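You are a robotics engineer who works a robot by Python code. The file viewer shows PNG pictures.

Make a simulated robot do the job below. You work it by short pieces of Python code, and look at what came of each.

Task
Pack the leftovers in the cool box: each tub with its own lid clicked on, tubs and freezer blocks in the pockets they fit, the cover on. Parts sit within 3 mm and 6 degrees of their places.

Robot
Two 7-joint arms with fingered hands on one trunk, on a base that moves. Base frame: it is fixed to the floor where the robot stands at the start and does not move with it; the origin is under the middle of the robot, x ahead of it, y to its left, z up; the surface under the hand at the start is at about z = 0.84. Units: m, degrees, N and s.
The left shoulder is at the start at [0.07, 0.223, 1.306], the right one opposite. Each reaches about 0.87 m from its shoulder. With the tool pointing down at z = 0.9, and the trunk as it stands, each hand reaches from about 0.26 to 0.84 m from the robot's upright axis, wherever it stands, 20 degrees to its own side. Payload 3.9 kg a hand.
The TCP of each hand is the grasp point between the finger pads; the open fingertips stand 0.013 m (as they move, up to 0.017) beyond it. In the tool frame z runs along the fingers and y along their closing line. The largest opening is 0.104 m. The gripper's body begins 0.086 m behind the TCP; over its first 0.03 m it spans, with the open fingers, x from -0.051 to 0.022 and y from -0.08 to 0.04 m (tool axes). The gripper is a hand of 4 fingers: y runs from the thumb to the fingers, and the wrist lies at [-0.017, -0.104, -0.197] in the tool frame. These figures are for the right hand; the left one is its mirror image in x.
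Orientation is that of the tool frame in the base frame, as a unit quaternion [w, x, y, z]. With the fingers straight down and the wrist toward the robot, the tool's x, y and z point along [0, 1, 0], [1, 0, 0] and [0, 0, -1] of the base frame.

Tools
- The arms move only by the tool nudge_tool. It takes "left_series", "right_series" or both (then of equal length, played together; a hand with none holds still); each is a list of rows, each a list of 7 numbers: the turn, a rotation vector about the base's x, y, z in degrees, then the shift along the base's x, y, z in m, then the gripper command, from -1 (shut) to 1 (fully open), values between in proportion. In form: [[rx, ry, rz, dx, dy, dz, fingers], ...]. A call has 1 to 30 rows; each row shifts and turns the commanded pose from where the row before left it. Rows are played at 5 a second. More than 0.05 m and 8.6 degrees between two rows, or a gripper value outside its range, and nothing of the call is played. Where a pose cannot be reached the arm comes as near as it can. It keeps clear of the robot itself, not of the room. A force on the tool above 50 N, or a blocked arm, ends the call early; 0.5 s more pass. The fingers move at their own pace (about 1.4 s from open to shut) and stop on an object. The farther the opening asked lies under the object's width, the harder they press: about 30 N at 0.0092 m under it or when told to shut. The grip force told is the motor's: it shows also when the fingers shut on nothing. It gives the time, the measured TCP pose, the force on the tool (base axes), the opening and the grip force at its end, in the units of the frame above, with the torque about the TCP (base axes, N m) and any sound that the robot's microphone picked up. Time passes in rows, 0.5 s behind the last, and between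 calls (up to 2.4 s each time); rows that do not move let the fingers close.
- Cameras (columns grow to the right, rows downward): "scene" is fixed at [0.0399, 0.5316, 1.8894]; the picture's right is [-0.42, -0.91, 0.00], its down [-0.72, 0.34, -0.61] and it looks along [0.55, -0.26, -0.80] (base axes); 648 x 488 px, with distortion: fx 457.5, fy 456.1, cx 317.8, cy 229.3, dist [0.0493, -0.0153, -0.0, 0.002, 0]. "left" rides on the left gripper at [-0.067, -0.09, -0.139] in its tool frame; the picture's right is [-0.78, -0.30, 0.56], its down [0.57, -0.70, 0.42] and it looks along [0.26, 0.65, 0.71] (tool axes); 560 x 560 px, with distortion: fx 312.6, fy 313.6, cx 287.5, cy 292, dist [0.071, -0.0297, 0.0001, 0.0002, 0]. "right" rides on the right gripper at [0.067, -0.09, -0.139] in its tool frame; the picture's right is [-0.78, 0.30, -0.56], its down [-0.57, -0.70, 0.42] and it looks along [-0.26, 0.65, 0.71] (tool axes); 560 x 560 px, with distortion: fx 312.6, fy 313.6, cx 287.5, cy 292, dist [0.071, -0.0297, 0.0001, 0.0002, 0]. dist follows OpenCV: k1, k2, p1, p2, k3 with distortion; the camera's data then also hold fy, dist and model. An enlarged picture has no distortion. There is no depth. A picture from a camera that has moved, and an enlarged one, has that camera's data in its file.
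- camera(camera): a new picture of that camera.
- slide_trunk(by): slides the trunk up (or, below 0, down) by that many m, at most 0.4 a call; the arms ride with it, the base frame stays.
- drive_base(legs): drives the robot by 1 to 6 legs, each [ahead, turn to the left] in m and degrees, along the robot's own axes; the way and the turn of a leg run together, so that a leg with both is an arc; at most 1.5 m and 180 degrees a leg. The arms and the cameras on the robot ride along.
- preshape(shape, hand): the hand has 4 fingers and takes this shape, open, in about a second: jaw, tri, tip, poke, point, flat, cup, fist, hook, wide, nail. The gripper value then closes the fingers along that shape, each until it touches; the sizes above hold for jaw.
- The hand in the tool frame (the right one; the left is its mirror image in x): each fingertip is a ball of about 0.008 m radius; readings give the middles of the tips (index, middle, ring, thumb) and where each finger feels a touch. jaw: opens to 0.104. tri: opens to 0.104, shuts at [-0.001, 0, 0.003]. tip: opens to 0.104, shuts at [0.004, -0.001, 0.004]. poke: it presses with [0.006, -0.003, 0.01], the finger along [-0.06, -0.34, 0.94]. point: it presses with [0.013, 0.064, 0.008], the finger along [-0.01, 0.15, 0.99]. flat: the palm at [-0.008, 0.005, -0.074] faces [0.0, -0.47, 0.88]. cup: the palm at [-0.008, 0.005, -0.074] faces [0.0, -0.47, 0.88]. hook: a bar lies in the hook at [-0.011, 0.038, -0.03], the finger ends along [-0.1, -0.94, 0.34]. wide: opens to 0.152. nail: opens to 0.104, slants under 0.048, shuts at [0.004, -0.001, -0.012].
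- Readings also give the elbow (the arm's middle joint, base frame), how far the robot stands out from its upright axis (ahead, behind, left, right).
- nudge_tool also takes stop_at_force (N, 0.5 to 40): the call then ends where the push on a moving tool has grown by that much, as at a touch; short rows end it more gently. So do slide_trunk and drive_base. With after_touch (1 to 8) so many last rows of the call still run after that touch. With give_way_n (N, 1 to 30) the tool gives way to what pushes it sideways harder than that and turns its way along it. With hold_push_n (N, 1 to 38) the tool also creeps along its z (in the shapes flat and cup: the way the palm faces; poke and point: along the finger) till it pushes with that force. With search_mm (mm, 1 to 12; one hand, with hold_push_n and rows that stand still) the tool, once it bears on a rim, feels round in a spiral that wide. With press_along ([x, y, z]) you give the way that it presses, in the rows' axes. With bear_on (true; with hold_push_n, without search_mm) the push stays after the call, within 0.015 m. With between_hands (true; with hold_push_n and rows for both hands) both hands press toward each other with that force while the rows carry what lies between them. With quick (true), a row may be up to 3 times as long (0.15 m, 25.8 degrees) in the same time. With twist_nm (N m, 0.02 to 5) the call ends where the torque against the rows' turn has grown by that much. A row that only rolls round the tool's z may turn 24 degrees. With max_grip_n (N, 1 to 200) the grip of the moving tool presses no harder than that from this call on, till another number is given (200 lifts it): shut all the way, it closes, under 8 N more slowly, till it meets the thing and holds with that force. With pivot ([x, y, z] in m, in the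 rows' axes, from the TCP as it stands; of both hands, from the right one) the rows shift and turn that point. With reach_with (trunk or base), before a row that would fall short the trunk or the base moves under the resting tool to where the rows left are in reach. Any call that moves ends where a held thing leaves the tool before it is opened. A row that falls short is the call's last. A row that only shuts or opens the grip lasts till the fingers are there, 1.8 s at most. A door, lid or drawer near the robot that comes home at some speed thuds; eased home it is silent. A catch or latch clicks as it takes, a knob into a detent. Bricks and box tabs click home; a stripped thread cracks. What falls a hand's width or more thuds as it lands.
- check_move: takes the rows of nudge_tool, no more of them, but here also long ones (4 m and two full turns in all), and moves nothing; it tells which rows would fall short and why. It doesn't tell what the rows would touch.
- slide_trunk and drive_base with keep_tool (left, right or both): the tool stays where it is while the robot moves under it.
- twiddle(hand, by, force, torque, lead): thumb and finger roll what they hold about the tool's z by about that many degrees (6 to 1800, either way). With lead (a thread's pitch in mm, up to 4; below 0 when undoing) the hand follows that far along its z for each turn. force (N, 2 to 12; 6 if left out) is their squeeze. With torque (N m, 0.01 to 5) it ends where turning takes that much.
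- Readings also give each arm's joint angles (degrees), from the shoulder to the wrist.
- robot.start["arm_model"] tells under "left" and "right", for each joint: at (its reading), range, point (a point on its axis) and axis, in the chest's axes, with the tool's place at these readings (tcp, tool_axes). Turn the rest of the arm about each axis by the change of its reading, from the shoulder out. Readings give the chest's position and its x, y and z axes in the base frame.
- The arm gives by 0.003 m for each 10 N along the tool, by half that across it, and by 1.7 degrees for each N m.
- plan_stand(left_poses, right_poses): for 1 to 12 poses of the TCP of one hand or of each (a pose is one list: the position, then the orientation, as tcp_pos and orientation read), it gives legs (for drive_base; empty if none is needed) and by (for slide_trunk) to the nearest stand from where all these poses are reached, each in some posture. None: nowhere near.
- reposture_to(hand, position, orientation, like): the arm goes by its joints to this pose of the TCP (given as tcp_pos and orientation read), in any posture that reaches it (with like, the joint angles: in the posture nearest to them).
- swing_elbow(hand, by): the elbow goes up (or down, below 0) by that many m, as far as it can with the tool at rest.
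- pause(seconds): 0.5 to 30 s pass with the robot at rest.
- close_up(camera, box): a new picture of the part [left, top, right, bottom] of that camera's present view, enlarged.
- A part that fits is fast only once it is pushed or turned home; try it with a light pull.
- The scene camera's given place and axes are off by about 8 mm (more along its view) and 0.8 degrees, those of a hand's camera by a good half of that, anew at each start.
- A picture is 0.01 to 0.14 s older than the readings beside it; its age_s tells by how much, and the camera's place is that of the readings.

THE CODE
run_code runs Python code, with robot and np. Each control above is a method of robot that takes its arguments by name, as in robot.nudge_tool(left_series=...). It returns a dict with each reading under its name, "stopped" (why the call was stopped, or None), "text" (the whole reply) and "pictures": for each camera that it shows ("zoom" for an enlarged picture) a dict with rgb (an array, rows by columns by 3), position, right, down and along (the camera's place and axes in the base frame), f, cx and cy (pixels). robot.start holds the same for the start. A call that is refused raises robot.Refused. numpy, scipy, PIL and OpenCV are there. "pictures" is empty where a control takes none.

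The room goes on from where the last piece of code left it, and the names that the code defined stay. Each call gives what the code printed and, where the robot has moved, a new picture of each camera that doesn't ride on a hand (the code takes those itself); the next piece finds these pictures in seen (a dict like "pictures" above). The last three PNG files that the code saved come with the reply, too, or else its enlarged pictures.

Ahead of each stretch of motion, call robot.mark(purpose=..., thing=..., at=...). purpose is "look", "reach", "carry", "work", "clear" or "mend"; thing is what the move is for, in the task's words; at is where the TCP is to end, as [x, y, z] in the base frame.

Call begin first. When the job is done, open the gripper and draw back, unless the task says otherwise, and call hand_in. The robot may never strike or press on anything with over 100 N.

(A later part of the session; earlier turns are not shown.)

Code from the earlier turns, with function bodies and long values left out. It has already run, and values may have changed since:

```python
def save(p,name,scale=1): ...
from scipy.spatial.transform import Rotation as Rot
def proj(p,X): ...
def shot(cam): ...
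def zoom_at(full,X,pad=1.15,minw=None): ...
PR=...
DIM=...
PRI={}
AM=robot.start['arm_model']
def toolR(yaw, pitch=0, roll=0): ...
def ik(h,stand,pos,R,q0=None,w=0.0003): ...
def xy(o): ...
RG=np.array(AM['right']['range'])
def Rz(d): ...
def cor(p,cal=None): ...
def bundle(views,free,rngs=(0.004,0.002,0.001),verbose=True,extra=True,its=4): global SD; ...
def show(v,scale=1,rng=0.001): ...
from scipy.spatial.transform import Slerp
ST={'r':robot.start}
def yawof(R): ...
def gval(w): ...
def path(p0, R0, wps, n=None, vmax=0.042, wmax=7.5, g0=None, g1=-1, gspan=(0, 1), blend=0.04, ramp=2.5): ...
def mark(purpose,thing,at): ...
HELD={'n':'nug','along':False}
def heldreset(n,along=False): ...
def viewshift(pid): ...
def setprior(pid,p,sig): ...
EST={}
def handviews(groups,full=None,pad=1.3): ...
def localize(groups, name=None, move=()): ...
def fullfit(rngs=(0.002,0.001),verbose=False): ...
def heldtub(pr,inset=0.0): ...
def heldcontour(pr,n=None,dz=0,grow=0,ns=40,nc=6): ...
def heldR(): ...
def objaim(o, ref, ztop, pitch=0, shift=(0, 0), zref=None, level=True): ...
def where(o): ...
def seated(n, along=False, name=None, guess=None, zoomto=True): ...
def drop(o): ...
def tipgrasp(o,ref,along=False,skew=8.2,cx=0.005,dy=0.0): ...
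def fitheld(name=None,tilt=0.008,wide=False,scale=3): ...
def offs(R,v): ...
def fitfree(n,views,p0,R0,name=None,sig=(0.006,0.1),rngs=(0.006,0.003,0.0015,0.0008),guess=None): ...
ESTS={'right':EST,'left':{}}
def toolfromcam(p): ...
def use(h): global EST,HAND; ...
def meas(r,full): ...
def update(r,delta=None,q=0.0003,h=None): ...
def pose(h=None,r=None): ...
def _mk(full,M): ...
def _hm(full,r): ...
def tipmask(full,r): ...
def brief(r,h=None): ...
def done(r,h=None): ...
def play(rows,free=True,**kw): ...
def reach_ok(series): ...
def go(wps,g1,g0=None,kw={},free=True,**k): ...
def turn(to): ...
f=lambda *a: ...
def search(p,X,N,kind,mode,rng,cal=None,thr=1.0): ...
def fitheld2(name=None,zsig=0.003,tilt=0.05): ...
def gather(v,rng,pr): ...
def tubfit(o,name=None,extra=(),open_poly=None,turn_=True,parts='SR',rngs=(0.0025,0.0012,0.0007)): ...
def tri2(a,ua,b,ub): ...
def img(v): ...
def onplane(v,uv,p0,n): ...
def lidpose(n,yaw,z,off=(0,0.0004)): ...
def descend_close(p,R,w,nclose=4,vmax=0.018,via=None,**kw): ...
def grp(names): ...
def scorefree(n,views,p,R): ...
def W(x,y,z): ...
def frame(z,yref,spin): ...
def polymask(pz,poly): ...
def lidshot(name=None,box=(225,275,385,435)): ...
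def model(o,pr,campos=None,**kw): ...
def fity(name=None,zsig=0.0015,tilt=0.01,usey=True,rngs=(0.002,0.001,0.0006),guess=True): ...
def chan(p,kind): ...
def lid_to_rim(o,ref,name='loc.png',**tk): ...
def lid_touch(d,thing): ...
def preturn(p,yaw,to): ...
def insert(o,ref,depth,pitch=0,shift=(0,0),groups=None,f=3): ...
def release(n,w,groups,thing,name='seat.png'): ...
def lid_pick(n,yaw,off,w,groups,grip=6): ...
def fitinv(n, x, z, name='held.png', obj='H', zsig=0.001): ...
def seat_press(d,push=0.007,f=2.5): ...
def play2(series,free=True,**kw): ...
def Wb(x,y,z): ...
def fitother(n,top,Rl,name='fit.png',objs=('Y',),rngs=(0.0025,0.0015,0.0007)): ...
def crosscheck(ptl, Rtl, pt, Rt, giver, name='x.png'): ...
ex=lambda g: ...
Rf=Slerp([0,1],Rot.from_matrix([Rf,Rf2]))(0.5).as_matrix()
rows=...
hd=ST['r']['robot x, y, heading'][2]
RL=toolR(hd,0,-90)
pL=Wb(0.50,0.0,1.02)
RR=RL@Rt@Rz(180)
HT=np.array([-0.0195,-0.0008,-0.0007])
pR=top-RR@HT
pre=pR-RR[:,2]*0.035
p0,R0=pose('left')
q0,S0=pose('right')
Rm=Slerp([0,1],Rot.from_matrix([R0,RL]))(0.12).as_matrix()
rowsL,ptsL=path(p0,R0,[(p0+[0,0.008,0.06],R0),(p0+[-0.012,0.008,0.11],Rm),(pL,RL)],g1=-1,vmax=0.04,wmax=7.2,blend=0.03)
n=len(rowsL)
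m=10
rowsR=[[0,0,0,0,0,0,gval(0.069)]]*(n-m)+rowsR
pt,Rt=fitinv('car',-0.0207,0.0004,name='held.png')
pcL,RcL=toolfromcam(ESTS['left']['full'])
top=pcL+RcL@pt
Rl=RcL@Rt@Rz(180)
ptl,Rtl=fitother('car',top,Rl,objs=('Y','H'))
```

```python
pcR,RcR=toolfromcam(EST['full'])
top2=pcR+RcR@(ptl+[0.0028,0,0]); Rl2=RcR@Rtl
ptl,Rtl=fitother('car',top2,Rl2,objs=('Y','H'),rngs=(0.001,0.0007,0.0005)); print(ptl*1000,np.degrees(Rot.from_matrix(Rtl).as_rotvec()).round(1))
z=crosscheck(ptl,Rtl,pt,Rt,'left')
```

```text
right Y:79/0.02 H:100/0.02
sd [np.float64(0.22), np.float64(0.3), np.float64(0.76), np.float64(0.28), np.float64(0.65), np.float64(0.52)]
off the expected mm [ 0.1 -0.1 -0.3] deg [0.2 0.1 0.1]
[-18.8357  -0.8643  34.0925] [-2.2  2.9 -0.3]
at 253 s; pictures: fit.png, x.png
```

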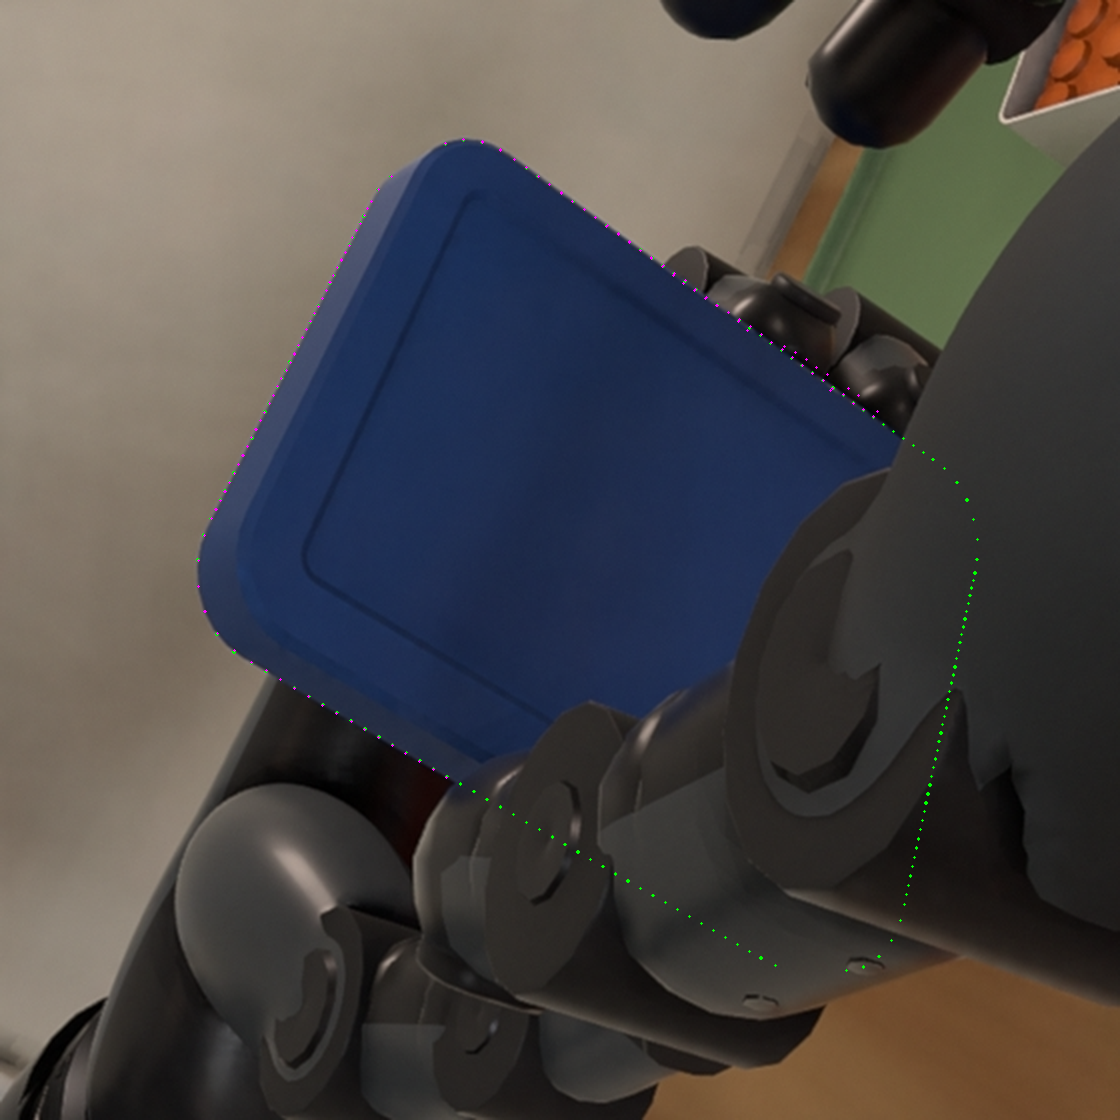

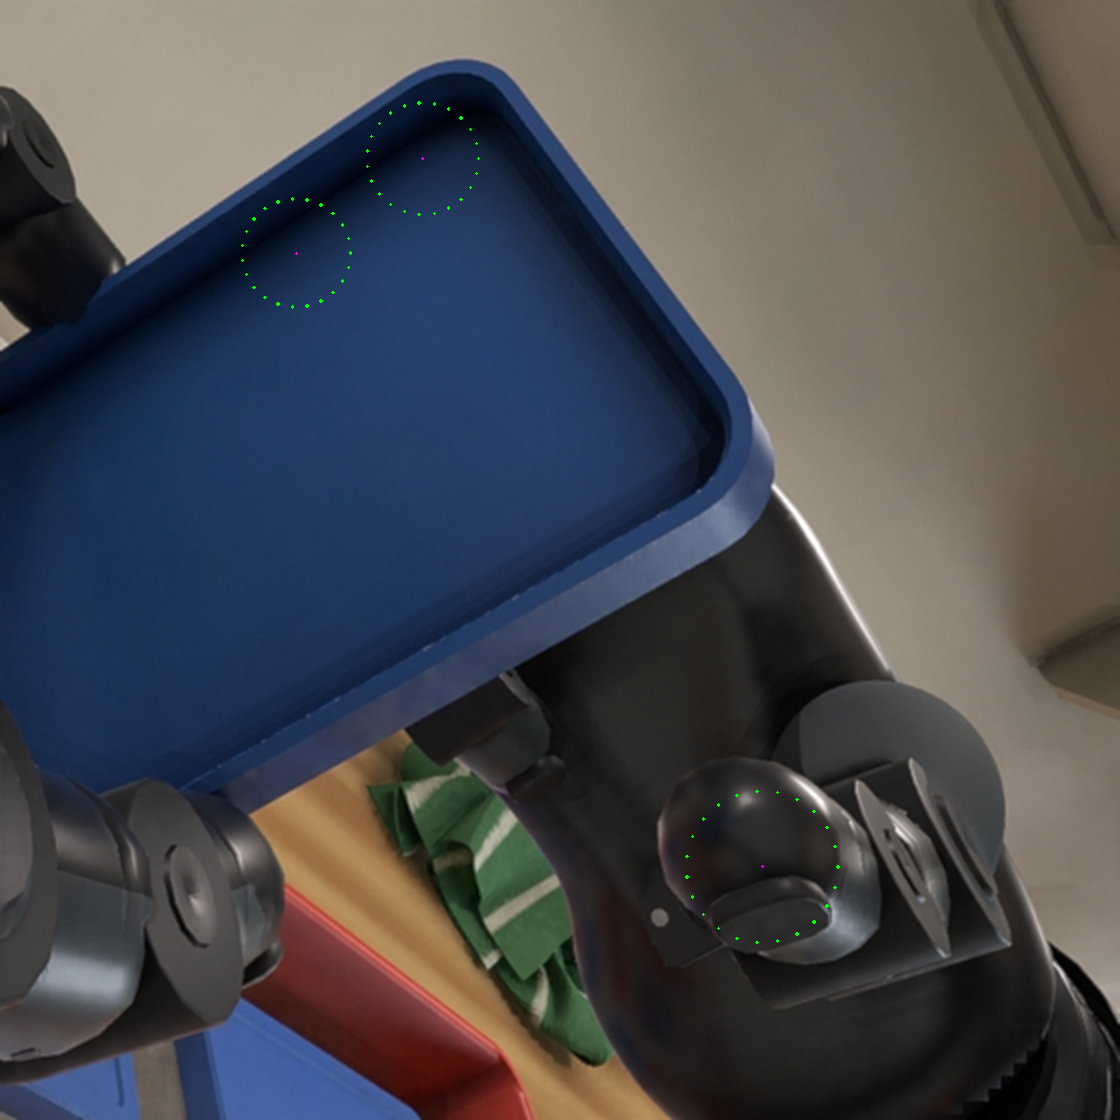

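```python
p,R=pose(); Rn=R@Rtl; HT=np.array([-0.0190,-0.0010,-0.0003]); pn=p+R@ptl-Rn@HT
r=go([(pn,Rn)],gval(0.070),g0=gval(0.076),vmax=0.014,ramp=1.5,free=False)
pcR,RcR=toolfromcam(EST['full'])
ptl,Rtl=fitother('car',pcR+RcR@HT,RcR,objs=('Y','H'),rngs=(0.0015,0.001,0.0005)); print(ptl*1000,np.degrees(Rot.from_matrix(Rtl).as_rotvec()).round(1))
use('left'); EST['full']=shot('left'); pt,Rt=fitinv('car',-0.0204,0.0007,name=None); use('right')
z=crosscheck(ptl,Rtl,pt,Rt,'left')
```

```text
t 254.2 stop=None right [0.6421 0.5019 1.0607] F [-0.4, 0.0, -0.1] T [-0.03, 0.02, -0.02] open 0.0701 grip 0.1 
  q [-5.0, 30.0, -22.3, 120.1, 91.7, -22.2, 28.2] elbow [0.3544, 0.0337, 1.0505] base [0.1648, 0.3487, 19.1] chest z 1.3057
   est [0.6416 0.5034 1.0618] yaw 18.26 [-0.3104  0.9496  0.044 ] tips [[0.0109, 0.0417, 0.0043], [-0.0114, 0.0434, 0.0042], [-0.0299, -0.0073, -0.0537], [-0.0002, -0.0441, 0.0035]]
right Y:73/0.02 H:70/0.02
sd [np.float64(0.28), np.float64(0.49), np.float64(0.85), np.float64(0.32), np.float64(0.65), np.float64(0.58)]
off the expected mm [-1.8 -1.1 -0.9] deg [ 0.   0.7 -1.1]
[-20.7747  -2.1321  -1.2052] [ 0.   0.7 -1.1]
left H:98/0.05
sd [np.float64(0.08), np.float64(0.33), np.float64(0.55), np.float64(0.27), np.float64(0.74), np.float64(0.43)]
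skirt edge centre in tool mm [-19.77  -1.95   1.61] turn/tilt deg [-0.4  2.6  0.8]
at 254 s; pictures: scene, fit.png, x.png
```

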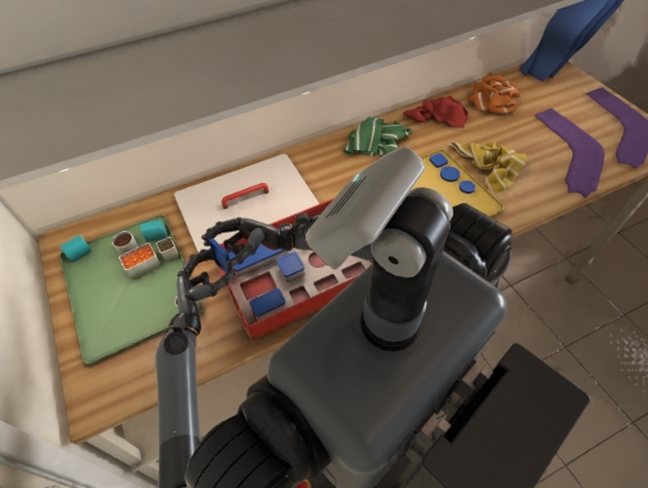

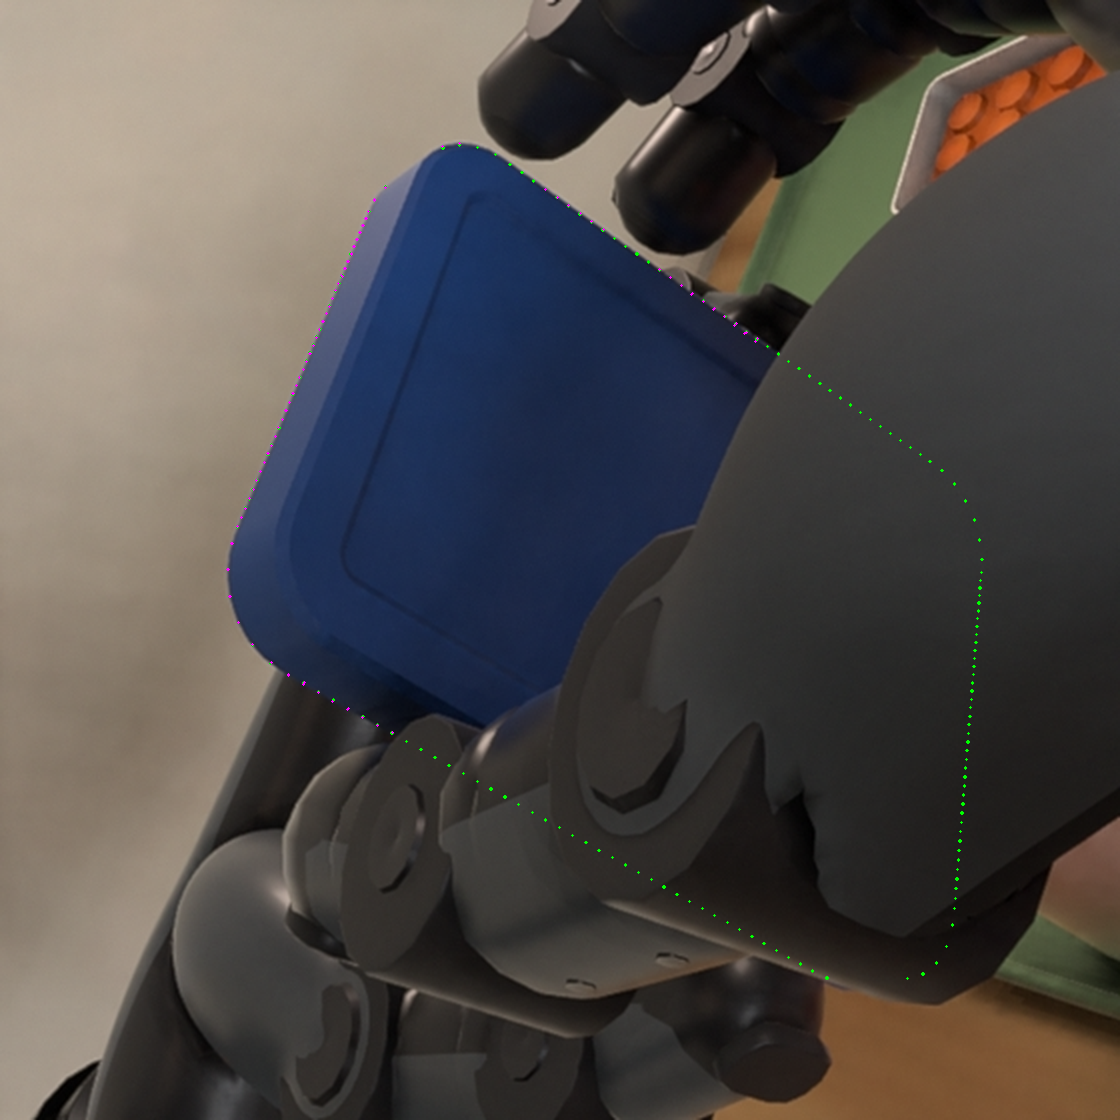

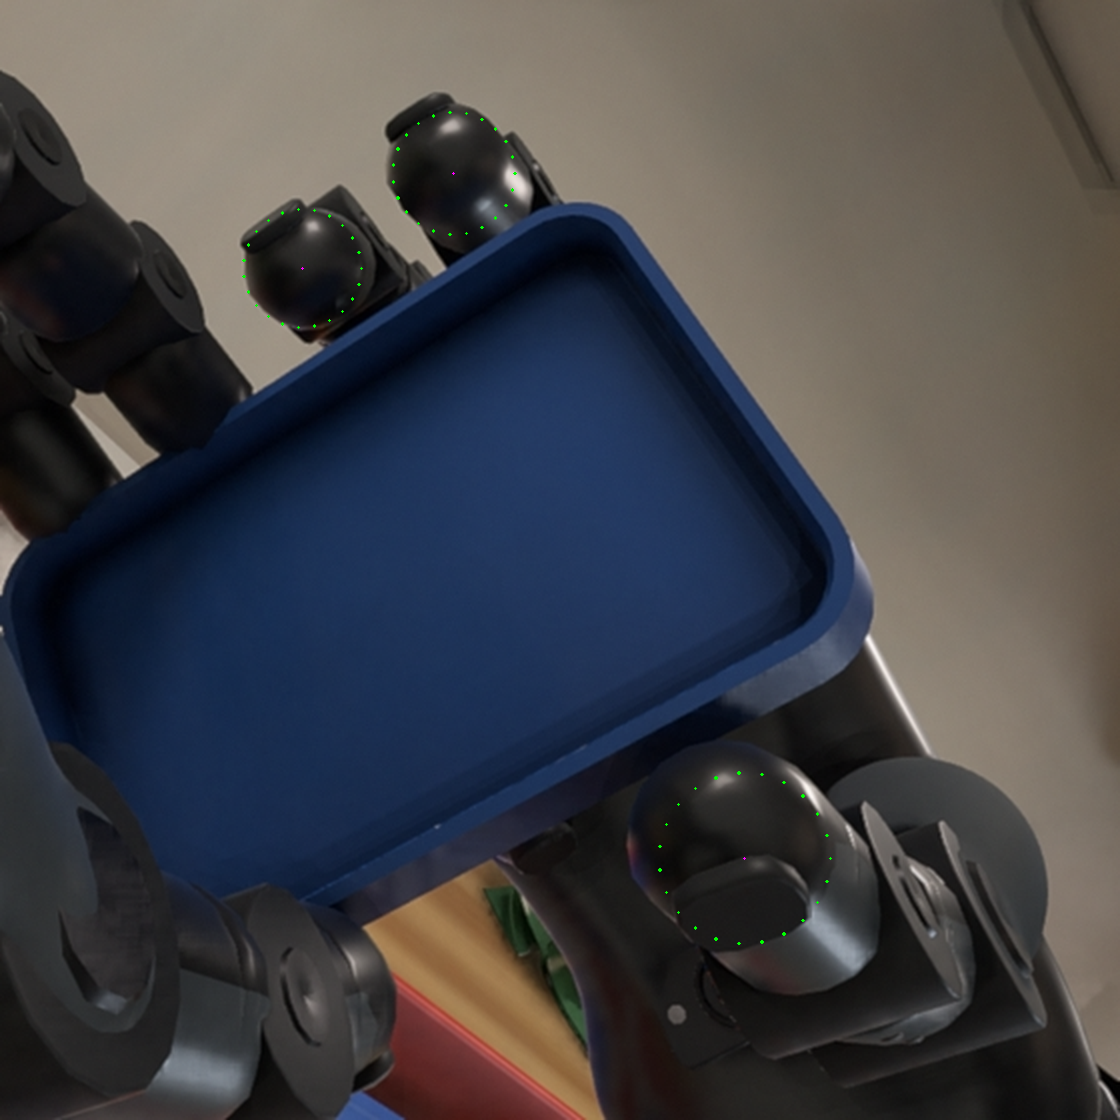

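```python
p,R=pose(); dd=R@[-0.0015,-0.0010,0]
r=play([[0,0,0,*dd,-1],[0,0,0,0,0,0,-1],[0,0,0,0,0,0,-1]],max_grip_n=12,free=False)
print(r['left_touch'],r['left_force'],r['left_opening'])
pcR,RcR=toolfromcam(EST['full'])
ptl,Rtl=fitother('car',pcR+RcR@[-0.0193,-0.0011,-0.0012],RcR,objs=('Y','H'),rngs=(0.0015,0.001,0.0005)); print(ptl*1000,np.degrees(Rot.from_matrix(Rtl).as_rotvec()).round(1))
```

```text
t 255.3 stop=None right [0.6401 0.5018 1.0591] F [1.1, 0.8, 0.1] T [0.01, 0.02, 0.0] open 0.0575 grip 10.0 
  q [-5.2, 29.9, -22.3, 120.1, 91.8, -22.2, 27.9] elbow [0.3506, 0.0351, 1.0479] base [0.1648, 0.3487, 19.1] chest z 1.3057
   right_mean force : [0.57, -0.36, 0.2]
   right_touch : [[0.0107, 0.0272, 0.0036], None, None, [0.0003, -0.0314, 0.0035]]
   est [0.6408 0.5029 1.0603] yaw 17.91 [-0.3068  0.9508  0.0426] tips [[0.0102, 0.033, 0.0037], [-0.011, 0.0346, 0.0045], [-0.0299, -0.0073, -0.0537], [-0.0001, -0.0407, 0.002]]
[[-0.0098, 0.0281, 0.004], [0.0109, 0.0279, 0.0046], None, [-0.0004, -0.0313, 0.0025]] [-1.1, -0.6, 0.1] 0.0531
right Y:57/0.01 H:59/0.01
sd [np.float64(0.33), np.float64(0.58), np.float64(0.99), np.float64(0.32), np.float64(0.67), np.float64(0.74)]
off the expected mm [ 0.1 -0.4 -0. ] deg [ 0.2  0.4 -0.5]
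[-19.2032  -1.4899  -1.23  ] [ 0.2  0.4 -0.5]
at 255 s; pictures: scene, fit.png
```

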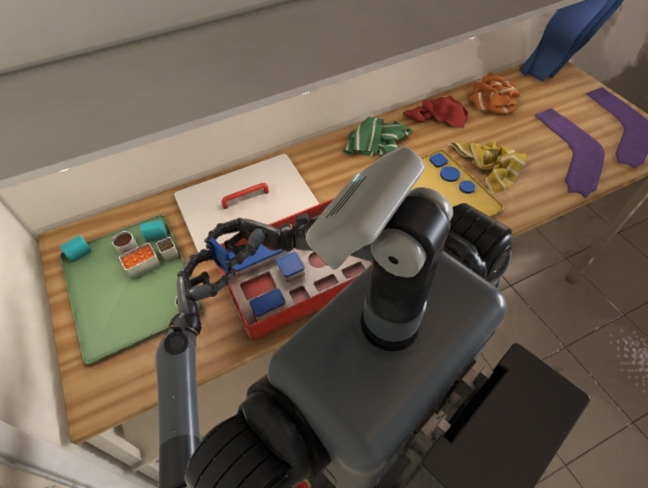

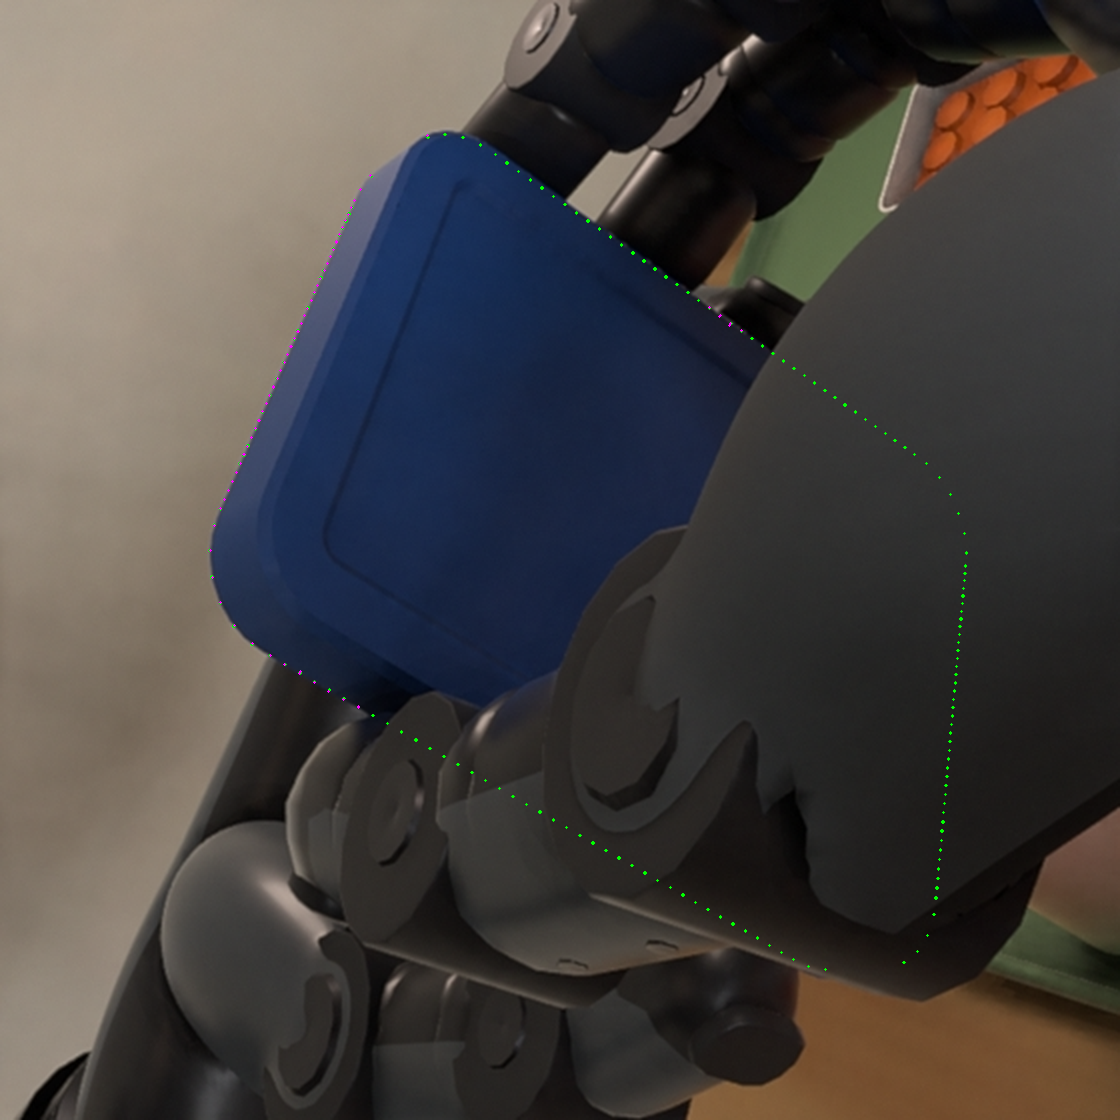

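```python
r=done(robot.pause(seconds=0.5)); print(r['right_fingertips'],r['left_touch'])
```

```text
t 255.8 stop=None right [0.6401 0.502  1.059 ] F [0.0, 0.6, -0.9] T [0.01, 0.0, 0.01] open 0.053 grip 11.7 
  q [-5.2, 29.9, -22.3, 120.0, 92.0, -22.2, 27.8] elbow [0.3506, 0.0351, 1.0479] base [0.1648, 0.3487, 19.1] chest z 1.3057
   right_mean force : [0.57, 0.3, 0.23]
   right_touch : [[0.01, 0.028, 0.0031], [-0.0117, 0.0276, 0.0044], None, [0.0005, -0.032, 0.0026]]
[[0.0102, 0.033, 0.0037], [-0.0108, 0.0325, 0.0038], [-0.0307, -0.0067, -0.059], [0.0, -0.0376, 0.0029]] [[-0.0089, 0.0274, 0.0044], [0.0112, 0.028, 0.0038], None, [-0.0001, -0.0311, 0.0034]]
at 256 s; pictures: scene
```

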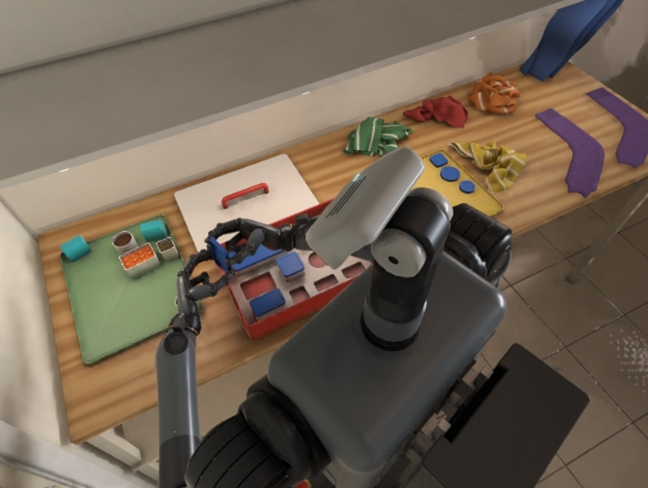

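```python
RGL=np.array(AM['left']['range']); print(RGL.T, RG.T)
def goodh(h,st,p,R,q0=None):
    rg=np.array(AM[h]['range']); q,e,pts=ik(h,st,p,R,q0,w=0.001); m=np.minimum(q-rg[:,0],rg[:,1]-q)
    return (e<0.003 and m.min()>3.5 and q[3]>32),q,pts
B=ST['r']['robot x, y, heading']; q0L=[12.4,15.5,-65.9,111.3,-14.2,-81,53.9]
print('headings',list(range(-40,31,5)))
for zc in (1.305,1.25):
  for o,yaw,z,z2 in [('K1',-10,0.89,0.99),('K1',-100,0.89,0.99),('K2',18,0.89,0.99),('K2',-72,0.89,0.99),('Pb1',1.6,0.89,0.99),('Pb2',1.6,0.89,0.99),('Pb1',-88.4,0.89,0.99),('Pb2',-88.4,0.89,0.99)]:
    p={'K1':[0.923,0.638],'K2':[0.956,0.840]}.get(o) or xy(o); s=''
    for h in range(-40,31,5):
        ok=all(any(goodh('left',(B[0],B[1],h,zc),list(p)+[zz],toolR(yaw),q)[0] for q in (q0L,[50,20,-44,63,80,-61,-66])) for zz in (z,z2)); s+='#' if ok else '.'
    print(zc,'%-5s %6.1f %s'%(o,yaw,s))
```

```text
[[ -66.  -23. -147.    2. -164. -115. -172.]
 [ 170.  147.  147.  144.  164.  115.  172.]] [[ -66.  -23. -147.    2. -164. -115. -172.]
 [ 170.  147.  147.  144.  164.  115.  172.]]
headings [-40, -35, -30, -25, -20, -15, -10, -5, 0, 5, 10, 15, 20, 25, 30]
1.305 K1     -10.0 #########......
1.305 K1    -100.0 ...............
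1.305 K2      18.0 ###............
1.305 K2     -72.0 ...............
1.305 Pb1      1.6 ###############
1.305 Pb2      1.6 ##############.
1.305 Pb1    -88.4 ...############
1.305 Pb2    -88.4 .##############
1.25 K1     -10.0 ##########.....
1.25 K1    -100.0 ...............
1.25 K2      18.0 ######.........
1.25 K2     -72.0 ...............
1.25 Pb1      1.6 .##############
1.25 Pb2      1.6 ###############
1.25 Pb1    -88.4 .....##########
1.25 Pb2    -88.4 ..#############
at 256 s; pictures: none, as the robot has not moved
```

```python
def scan(h,items,hs,zc=1.305):
    print(' '*26,' '.join('%3d'%x for x in hs))
    for nm,p,R,zs in items:
        s=[]
        for hh in hs:
            res=[goodh(h,(B[0],B[1],hh,zc),list(p)+[z],toolR(R) if np.isscalar(R) else R,None if h=='right' else q0L) for z in zs]
            s.append('%3d'%min(x[1][3] for x in res) if all(x[0] for x in res) else '  .')
        print('%-18s %7s'%(nm,R if np.isscalar(R) else ''),' '.join(s))
scan('right',[('Tcar',[0.839,0.714],8,(0.895,0.99)),('Pcar',[0.640,0.459],1.6,(0.9,0.99)),
 ('Trnd',xy('Trnd'),40,(0.895,0.99)),('Trnd',xy('Trnd'),20,(0.895,0.99)),('Trnd',xy('Trnd'),60,(0.895,0.99)),
 ('Prnd',xy('Prnd'),-60,(0.9,0.99)),('Prnd',xy('Prnd'),-45,(0.9,0.99)),('Prnd',xy('Prnd'),-20,(0.9,0.99)),('Prnd',xy('Prnd'),0,(0.9,0.99)),
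 ('Lrnd',xy('Lrnd'),-50,(0.857,0.95)),('Lrnd',xy('Lrnd'),-70,(0.857,0.95)),('Lrnd',xy('Lrnd'),-90,(0.857,0.95)),('Lrnd',xy('Lrnd'),-30,(0.857,0.95))],list(range(15,61,5)))
for o in ('Pnug','Plong','Ppea','Pcar','Prnd','Prs','Pbean','Poli','Pb1','Pb2'): print(o,np.round(xy(o),4),[round(PR[k],4) for k in DIM[o[1:]]] if o[1:] in DIM else '')
print({k:v for k,v in ST['r'].items() if 'stands' in k})
```

```text
15  20  25  30  35  40  45  50  55  60
Tcar                     8   .   .   .   .   .  45  53  60  66  71
Pcar                   1.6 103 106 109 113 116 119 122 125 128   .
Trnd                    40   .   .   .   .   .   .   .  43  52  59
Trnd                    20   .   .   .   .   .   .   .  40  49  54
Trnd                    60   .   .   .   .   .   .   .  34  46  55
Prnd                   -60   .   . 111 115 118 121 124 127 129   .
Prnd                   -45 110 113 117 120 123 126 129   .   .   .
Prnd                   -20 118 122 125 127   .   .   .   .   .   .
Prnd                     0 124 126 129   .   .   .   .   .   .   .
Lrnd                   -50  68  69  70  70  69  68  66  63  59  54
Lrnd                   -70  61  63  65  66  64  64  62  60  56  52
Lrnd                   -90  49  51  55  56  57  56  54  51  48  43
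Lrnd                   -30  69  70  70  70  69  67  64  60  56  50
Pnug [0.722 0.234] [0.1103, 0.0532]
Plong [0.7174 0.4041] [0.1504, 0.0532]
Ppea [0.643  0.3439] [0.0532, 0.0532]
Pcar [0.6403 0.4388] [0.0823, 0.0532]
Prnd [0.6452 0.2649] [0.0532, 0.0532]
Prs [0.6471 0.1928] [0.0402, 0.0402]
Pbean [0.5673 0.44  ] [0.0753, 0.0402]
Poli [0.5696 0.3549] [0.0402, 0.0402]
Pb1 [0.5717 0.2789] [0.0583, 0.0304]
Pb2 [0.5739 0.1968] [0.0583, 0.0304]
{'stands out': [0.565, 0.235, 0.433, 0.432]}
at 256 s; pictures: none, as the robot has not moved
```

```python
pL,RL=pose('left'); zb=-RL[:,2]
mark('clear','lid of the carrot tub',pL+zb*0.045)
g=gval(0.072)
r=play2({'left':[[0,0,0,0,0,0,g],[0,0,0,*(zb*0.003),g],[0,0,0,*(zb*0.014),g],[0,0,0,*(zb*0.028),g]]})
update(r,h='right'); brief(r,'right')
heldreset('car'); HELD.update(tub=False,z=-0.0012); PR.update({'H.x':-0.0192,'H.y':-0.002,'H.z':-0.0012})
fity('held.png',zsig=0.0007)
# plan both arms
pT,RT=objaim('Tcar',8,0.955,zref=PR['zt'],level=False); pp,Rp=preturn(pT,yawof(RT),50)
q0,S0=pose('right'); p0,R0=pose('left')
rowsR,ptsR=path(q0,S0,[(np.r_[q0[:2]*0.5+pp[:2]*0.5,1.02],Slerp([0,1],Rot.from_matrix([S0,Rp]))(0.6).as_matrix()),(pp,Rp)],g1=-1)
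WL=(Wb(0.31,0.28,1.0),toolR(hd-15,0,-12))
rowsL,ptsL=path(p0,R0,[WL],n=len(rowsR),g1=g)
print(len(rowsR),pp,WL[0]); print(robot.check_move(left_series=rowsL,right_series=rowsR)['text'][:700])
print(ik('left',(B[0],B[1],hd,1.305),*WL,[-2.5,30.3,-26.2,114.1,99.1,-20.8,18.0])[::2])
```

```text
t 257.9 stop=None left [0.621  0.5534 1.0214] F [0.5, 0.6, 0.2] T [-0.01, 0.02, -0.01] open 0.0718 grip 0.1 
  q [-5.9, 31.3, -18.5, 114.1, 105.8, -27.8, 13.4] elbow [0.1083, 0.7177, 1.0526] base [0.1648, 0.3487, 19.1] chest z 1.3052
   reading minus reckoning mm [-1.1 -0.1  2.3]
   est [0.6213 0.5541 1.0205] yaw 19.08 [ 0.3293 -0.9442 -0.0003] tips [[-0.0101, 0.042, 0.0046], [0.0117, 0.044, 0.0043], [0.0305, -0.007, -0.0542], [-0.0005, -0.0452, 0.003]]
t 257.9 stop=None right [0.6399 0.5022 1.059 ] F [0.3, -0.5, 0.5] T [0.01, 0.04, 0.01] open 0.0526 grip 12.4 
  q [-5.2, 29.9, -22.2, 120.0, 91.9, -22.2, 27.8] elbow [0.3506, 0.0351, 1.0479] base [0.1648, 0.3487, 19.1] chest z 1.3052
   right_touch : [[0.0101, 0.0269, 0.0041], [-0.0115, 0.0278, 0.0047], None, [0.0007, -0.0314, 0.003]]
right Y:58/0.01
tips middle y -2.43  H.x=-19.43(0.19) H.y=-2.25(0.27) H.z=-1.68(0.50) H.a=-0.31(0.30) H.rx=-0.22(0.48) H.ry=0.15(0.52)
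16 [0.9331 0.3138 0.9533] [0.3661 0.7147 1.    ]
left hand would fall short: row 12, 13, 14, 15 (row 12: joint 1, 4 at its end (1 is at the shoulder); short by 0.005 m and 1.0 degrees; another posture of the arm reaches the last pose; with reach_with the robot looks for a place from which the rows are in reach)
left fingertips at the last pose, as now bent (base frame): [[0.41, 0.706, 0.997], [0.409, 0.728, 0.993], [0.356, 0.755, 1.045], [0.321, 0.711, 0.996]]
right fingertips at the last pose, as now bent (base frame): [[0.967, 0.308, 0.947], [0.959, 0.288, 0.947], [0.916, 0.286, 1.014], [0.897, 0.326, 0.948]]
(array([-66.    ,  86.6616,  15.6825, 144.    ,  33.127 , -20.228 ,  48.8343]), array([[ 0.1805,  0.5167,  1.3051],
       [ 0.1412,  0.5728,  1.3167],
       [ 0.0883,  0.6405,  1.3289],
       [-0.0206,  0.8135,  1.336 ],
       [ 0.0652,  0.803 ,  1.2631],
       [ 0.2789,  0.7737,  1.1583],
       [ 0.313 ,  0.7665,  1.1157]]))
at 258 s; pictures: scene, held.png
```

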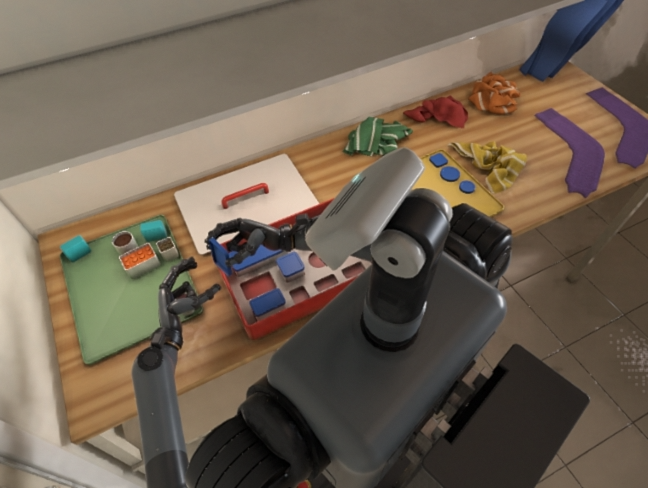

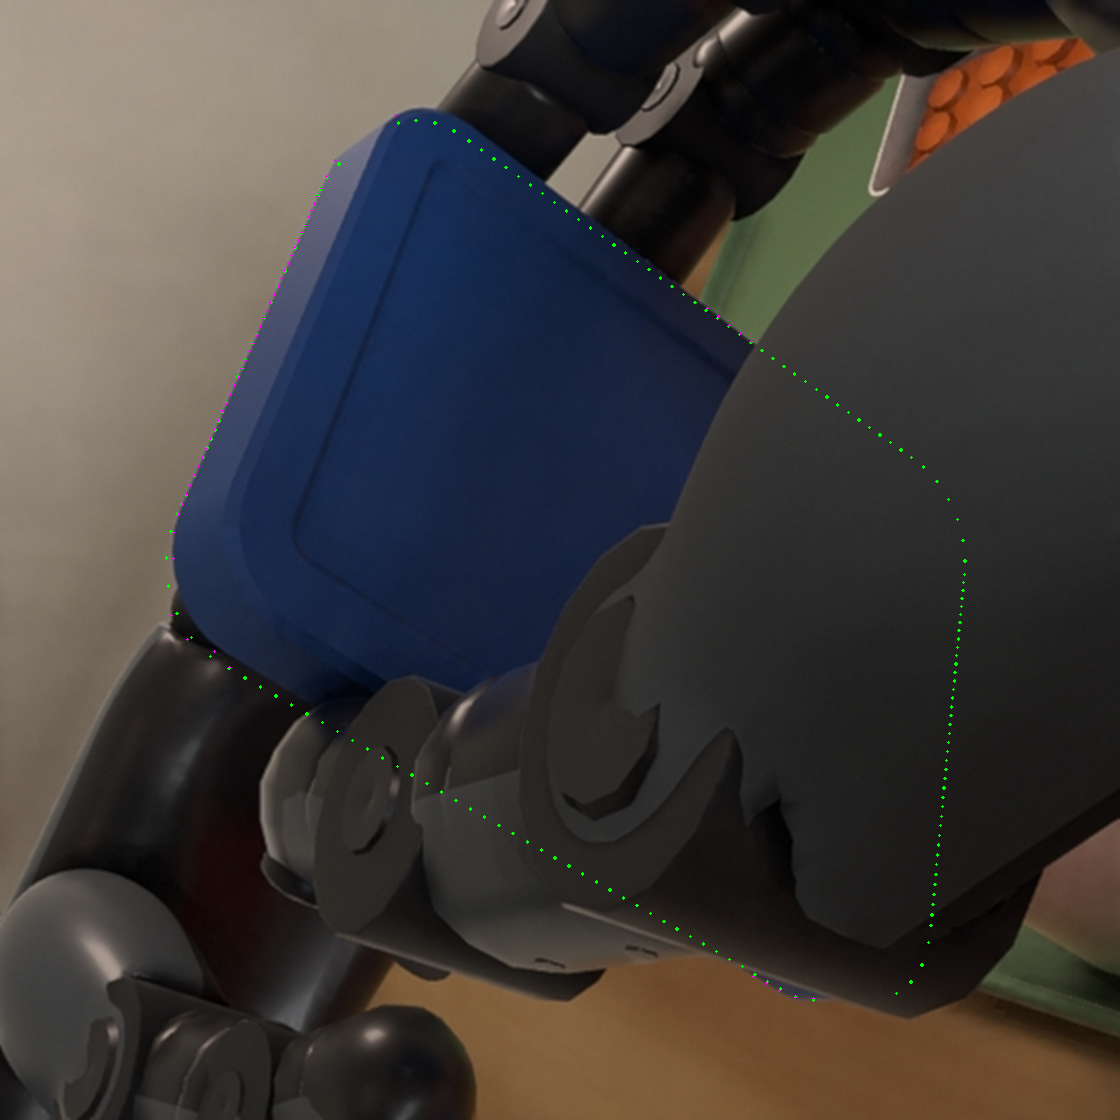

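```python
qn=ST['r']['left_joint angles']
for rel,Rw in [((0.30,0.30,0.88),toolR(hd-15,0,0)),((0.32,0.28,0.90),toolR(hd-15,10,-15)),((0.33,0.27,0.93),toolR(hd-15,15,-20)),((0.34,0.26,0.95),toolR(hd-20,10,-25)),((0.36,0.25,0.98),toolR(hd-20,0,-25)),((0.32,0.26,0.92),toolR(hd-25,0,-25))]:
    pw=Wb(*rel); rowsL,ptsL=path(p0,R0,[(np.r_[p0[:2]*0.35+pw[:2]*0.65,1.0],Slerp([0,1],Rot.from_matrix([R0,Rw]))(0.7).as_matrix()),(pw,Rw)],n=len(rowsR),g1=g)
    q,e,pts=ik('left',(B[0],B[1],hd,1.305),pw,Rw,qn,w=0.001)
    print(rel,pw.round(3),robot.check_move(left_series=rowsL)['text'][:60].split('\n')[0],q.round(0),round(e,4),(Rz(-hd)@(pts[3]-[B[0],B[1],0])).round(2))
```

```text
(0.3, 0.3, 0.88) [0.35 0.73 0.88] every row is in reach [-17. 103. -53. 130. -43. -25. 119.] 0.0001 [0.07 0.51 1.34]
(0.32, 0.28, 0.9) [0.376 0.718 0.9  ] every row is in reach [-45.  15.   9. 138.  54. -57. -26.] 0.0001 [-0.13  0.28  1.09]
(0.33, 0.27, 0.93) [0.388 0.712 0.93 ] every row is in reach [-44.  14.  13. 140.  64. -59. -28.] 0.0001 [-0.13  0.28  1.09]
(0.34, 0.26, 0.95) [0.401 0.706 0.95 ] every row is in reach [-38.  23.  14. 139.  70. -66. -18.] 0.0001 [-0.1   0.33  1.09]
(0.36, 0.25, 0.98) [0.423 0.703 0.98 ] every row is in reach [-32.  42.  10. 141.  67. -66.   4.] 0.0001 [-0.05  0.41  1.12]
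(0.32, 0.26, 0.92) [0.382 0.699 0.92 ] every row is in reach [-37.  34.   9. 136.  68. -67. -13.] 0.0001 [-0.08  0.37  1.11]
at 258 s; pictures: scene
```

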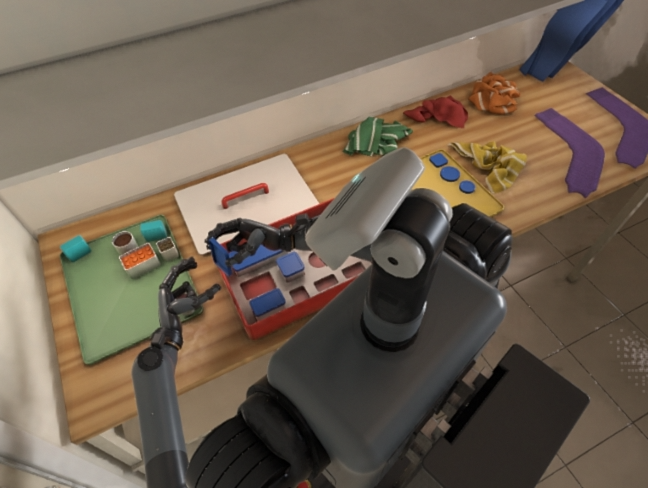

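```python
pw,Rw=Wb(0.34,0.26,0.95),toolR(hd-20,10,-25)
rowsL,ptsL=path(p0,R0,[(np.r_[p0[:2]*0.35+pw[:2]*0.65,1.0],Slerp([0,1],Rot.from_matrix([R0,Rw]))(0.7).as_matrix()),(pw,Rw)],n=len(rowsR),g1=g)
mark('carry','lid of the carrot tub',objaim('Tcar',8,0.899,zref=PR['zt'],level=False)[0])
if reach_ok({'left':rowsL,'right':rowsR}):
    r=play2({'left':rowsL,'right':rowsR}); print(r['stands out'])
    fitheld('held.png',scale=2)
```

```text
t 261.6 stop=None left [0.3998 0.705  0.9475] F [0.2, 0.3, 0.0] T [0.02, -0.05, -0.03] open 0.0718 grip 0.0 
  q [-48.3, 63.9, 7.7, 138.5, 83.7, -28.6, -9.5] elbow [-0.0549, 0.7704, 1.2284] base [0.1648, 0.3487, 19.1] chest z 1.3057
   reading minus reckoning mm [ 0.   0.2 -2.3]
   est [0.401  0.7058 0.9482] yaw -3.21 [ 0.1533 -0.4224 -0.8933] tips [[-0.0101, 0.042, 0.0046], [0.0117, 0.044, 0.0043], [0.0305, -0.007, -0.0542], [-0.0005, -0.0452, 0.003]]
t 261.6 stop=None right [0.934  0.3113 0.9521] F [-0.3, -0.1, -0.3] T [-0.03, 0.0, -0.03] open 0.0526 grip 11.7 
  q [40.7, 31.1, -35.9, 69.6, 12.6, -78.3, 73.9] elbow [0.5447, 0.1331, 1.1343] base [0.1648, 0.3487, 19.1] chest z 1.3057
   right_touch : [[0.0102, 0.0262, 0.0049], [-0.0118, 0.0265, 0.0044], None, [0.0003, -0.0323, 0.0034]]
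   reading minus reckoning mm [ 0.3 -1.7 -0.5]
   est [0.9333 0.3124 0.9529] yaw -22.70 [-0.0059  0.0022 -1.    ] tips [[0.0102, 0.033, 0.0037], [-0.0108, 0.0325, 0.0038], [-0.0301, -0.0053, -0.0626], [0.0, -0.0376, 0.0029]]
[0.766, 0.235, 0.548, 0.411]
held (outline matched 67 mm): H.x=-19.52(0.18) H.y=-1.29(0.34) H.z=-1.04(0.47) H.a=-0.01(0.35) H.rx=0.25(0.40) H.ry=0.16(0.44)
at 262 s; pictures: scene, held.png
```

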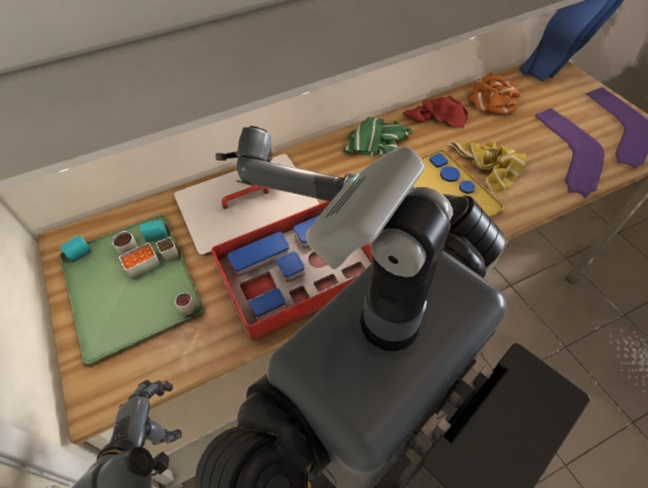

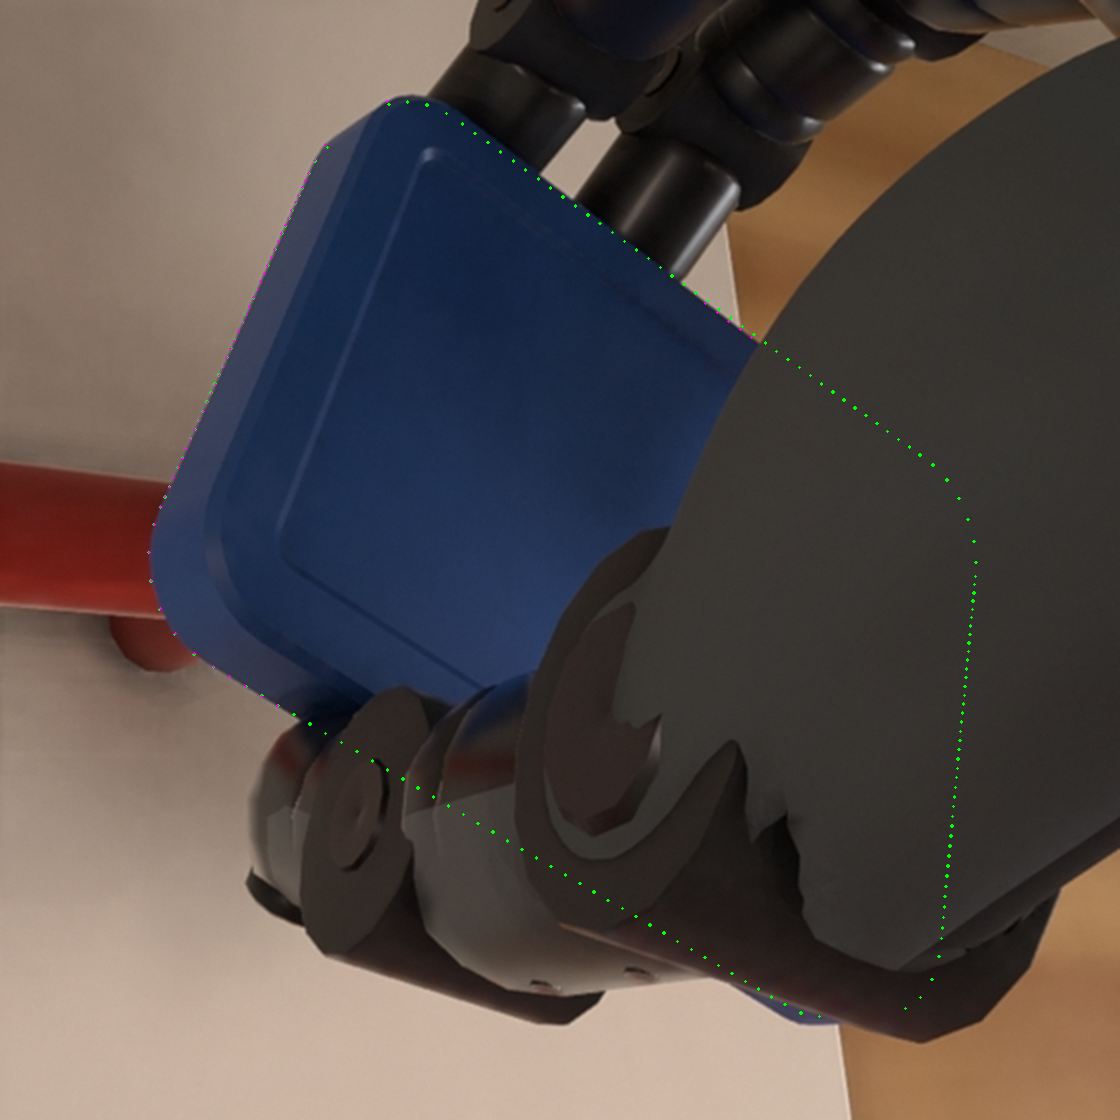

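```python
def fitheld3(name='held.png',z0=None,zsig=0.002,tilt=0.03,objs=('H','Y'),starts=None,usey=False,rngs=(0.002,0.001,0.0006)):
    r=ST['r']; full=EST['full']; HELD['pose']=toolfromcam(full); K=['H.x','H.y','H.z','H.a','H.rx','H.ry']; s0={k:PR[k] for k in K}
    objs=list(objs)+(['HU'] if HELD.get('tub') else [])
    X=np.concatenate([model(o,PR,cor(full)['position'])[0] for o in objs])
    v=dict(p=zoom_at(full,X,1.15),objs=objs,mask=tipmask(full,r),hand=_hm(full,r),w=2)
    PRI.update({'H.z':(HELD['z'] if z0 is None else z0,zsig),'H.rx':(0,tilt),'H.ry':(0,tilt)}); PRI.pop('H.y',None); PRI.pop('H.a',None)
    if HELD['n'] in('rnd','rs'): PRI['H.a']=(0,0.01)
    out=[]
    for dx,dy,dz in starts or [(0,0,0),(0,-0.001,-0.002),(0.001,0,0),(-0.001,0,0),(0,0.001,0.002),(0,0,-0.002)]:
        PR.update(s0); PR['H.x']+=dx; PR['H.y']+=dy; PR['H.z']+=dz
        try: bundle([v],K,rngs=rngs,extra=False,verbose=False,its=4)
        except Exception: continue
        sc=0
        for o,m,n,ok,mp,pos in gather(v,0.0008,PR):
            X=model(o,PR,pos)[0]; e=((proj(cor(v['p']),X)-m)*n).sum(1)*mp; w=np.minimum(np.linalg.norm(np.roll(X,1,0)-X,axis=1),0.004); sc+=(w*np.exp(-(e/0.0002)**2))[ok].sum()
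        out.append((sc,{k:PR[k] for k in K},dict(SD)))
    best=max(out,key=lambda t:t[0]); PR.update(best[1])
    print('held (matched %.0f mm): '%(best[0]*1000)+' '.join('%s=%.2f(%.2f)'%(k,PR[k]*s,best[2][k]*s) for k,s in zip(K,(1000,1000,1000,1,57.3,57.3))))
    if name: save(show(v,2),name)
    return v
v=fitheld3()
```

```text
held (matched 166 mm): H.x=-19.02(0.22) H.y=-2.16(0.31) H.z=-1.96(0.66) H.a=0.11(0.24) H.rx=0.80(0.62) H.ry=2.08(0.70)
at 262 s; pictures: held.png
```

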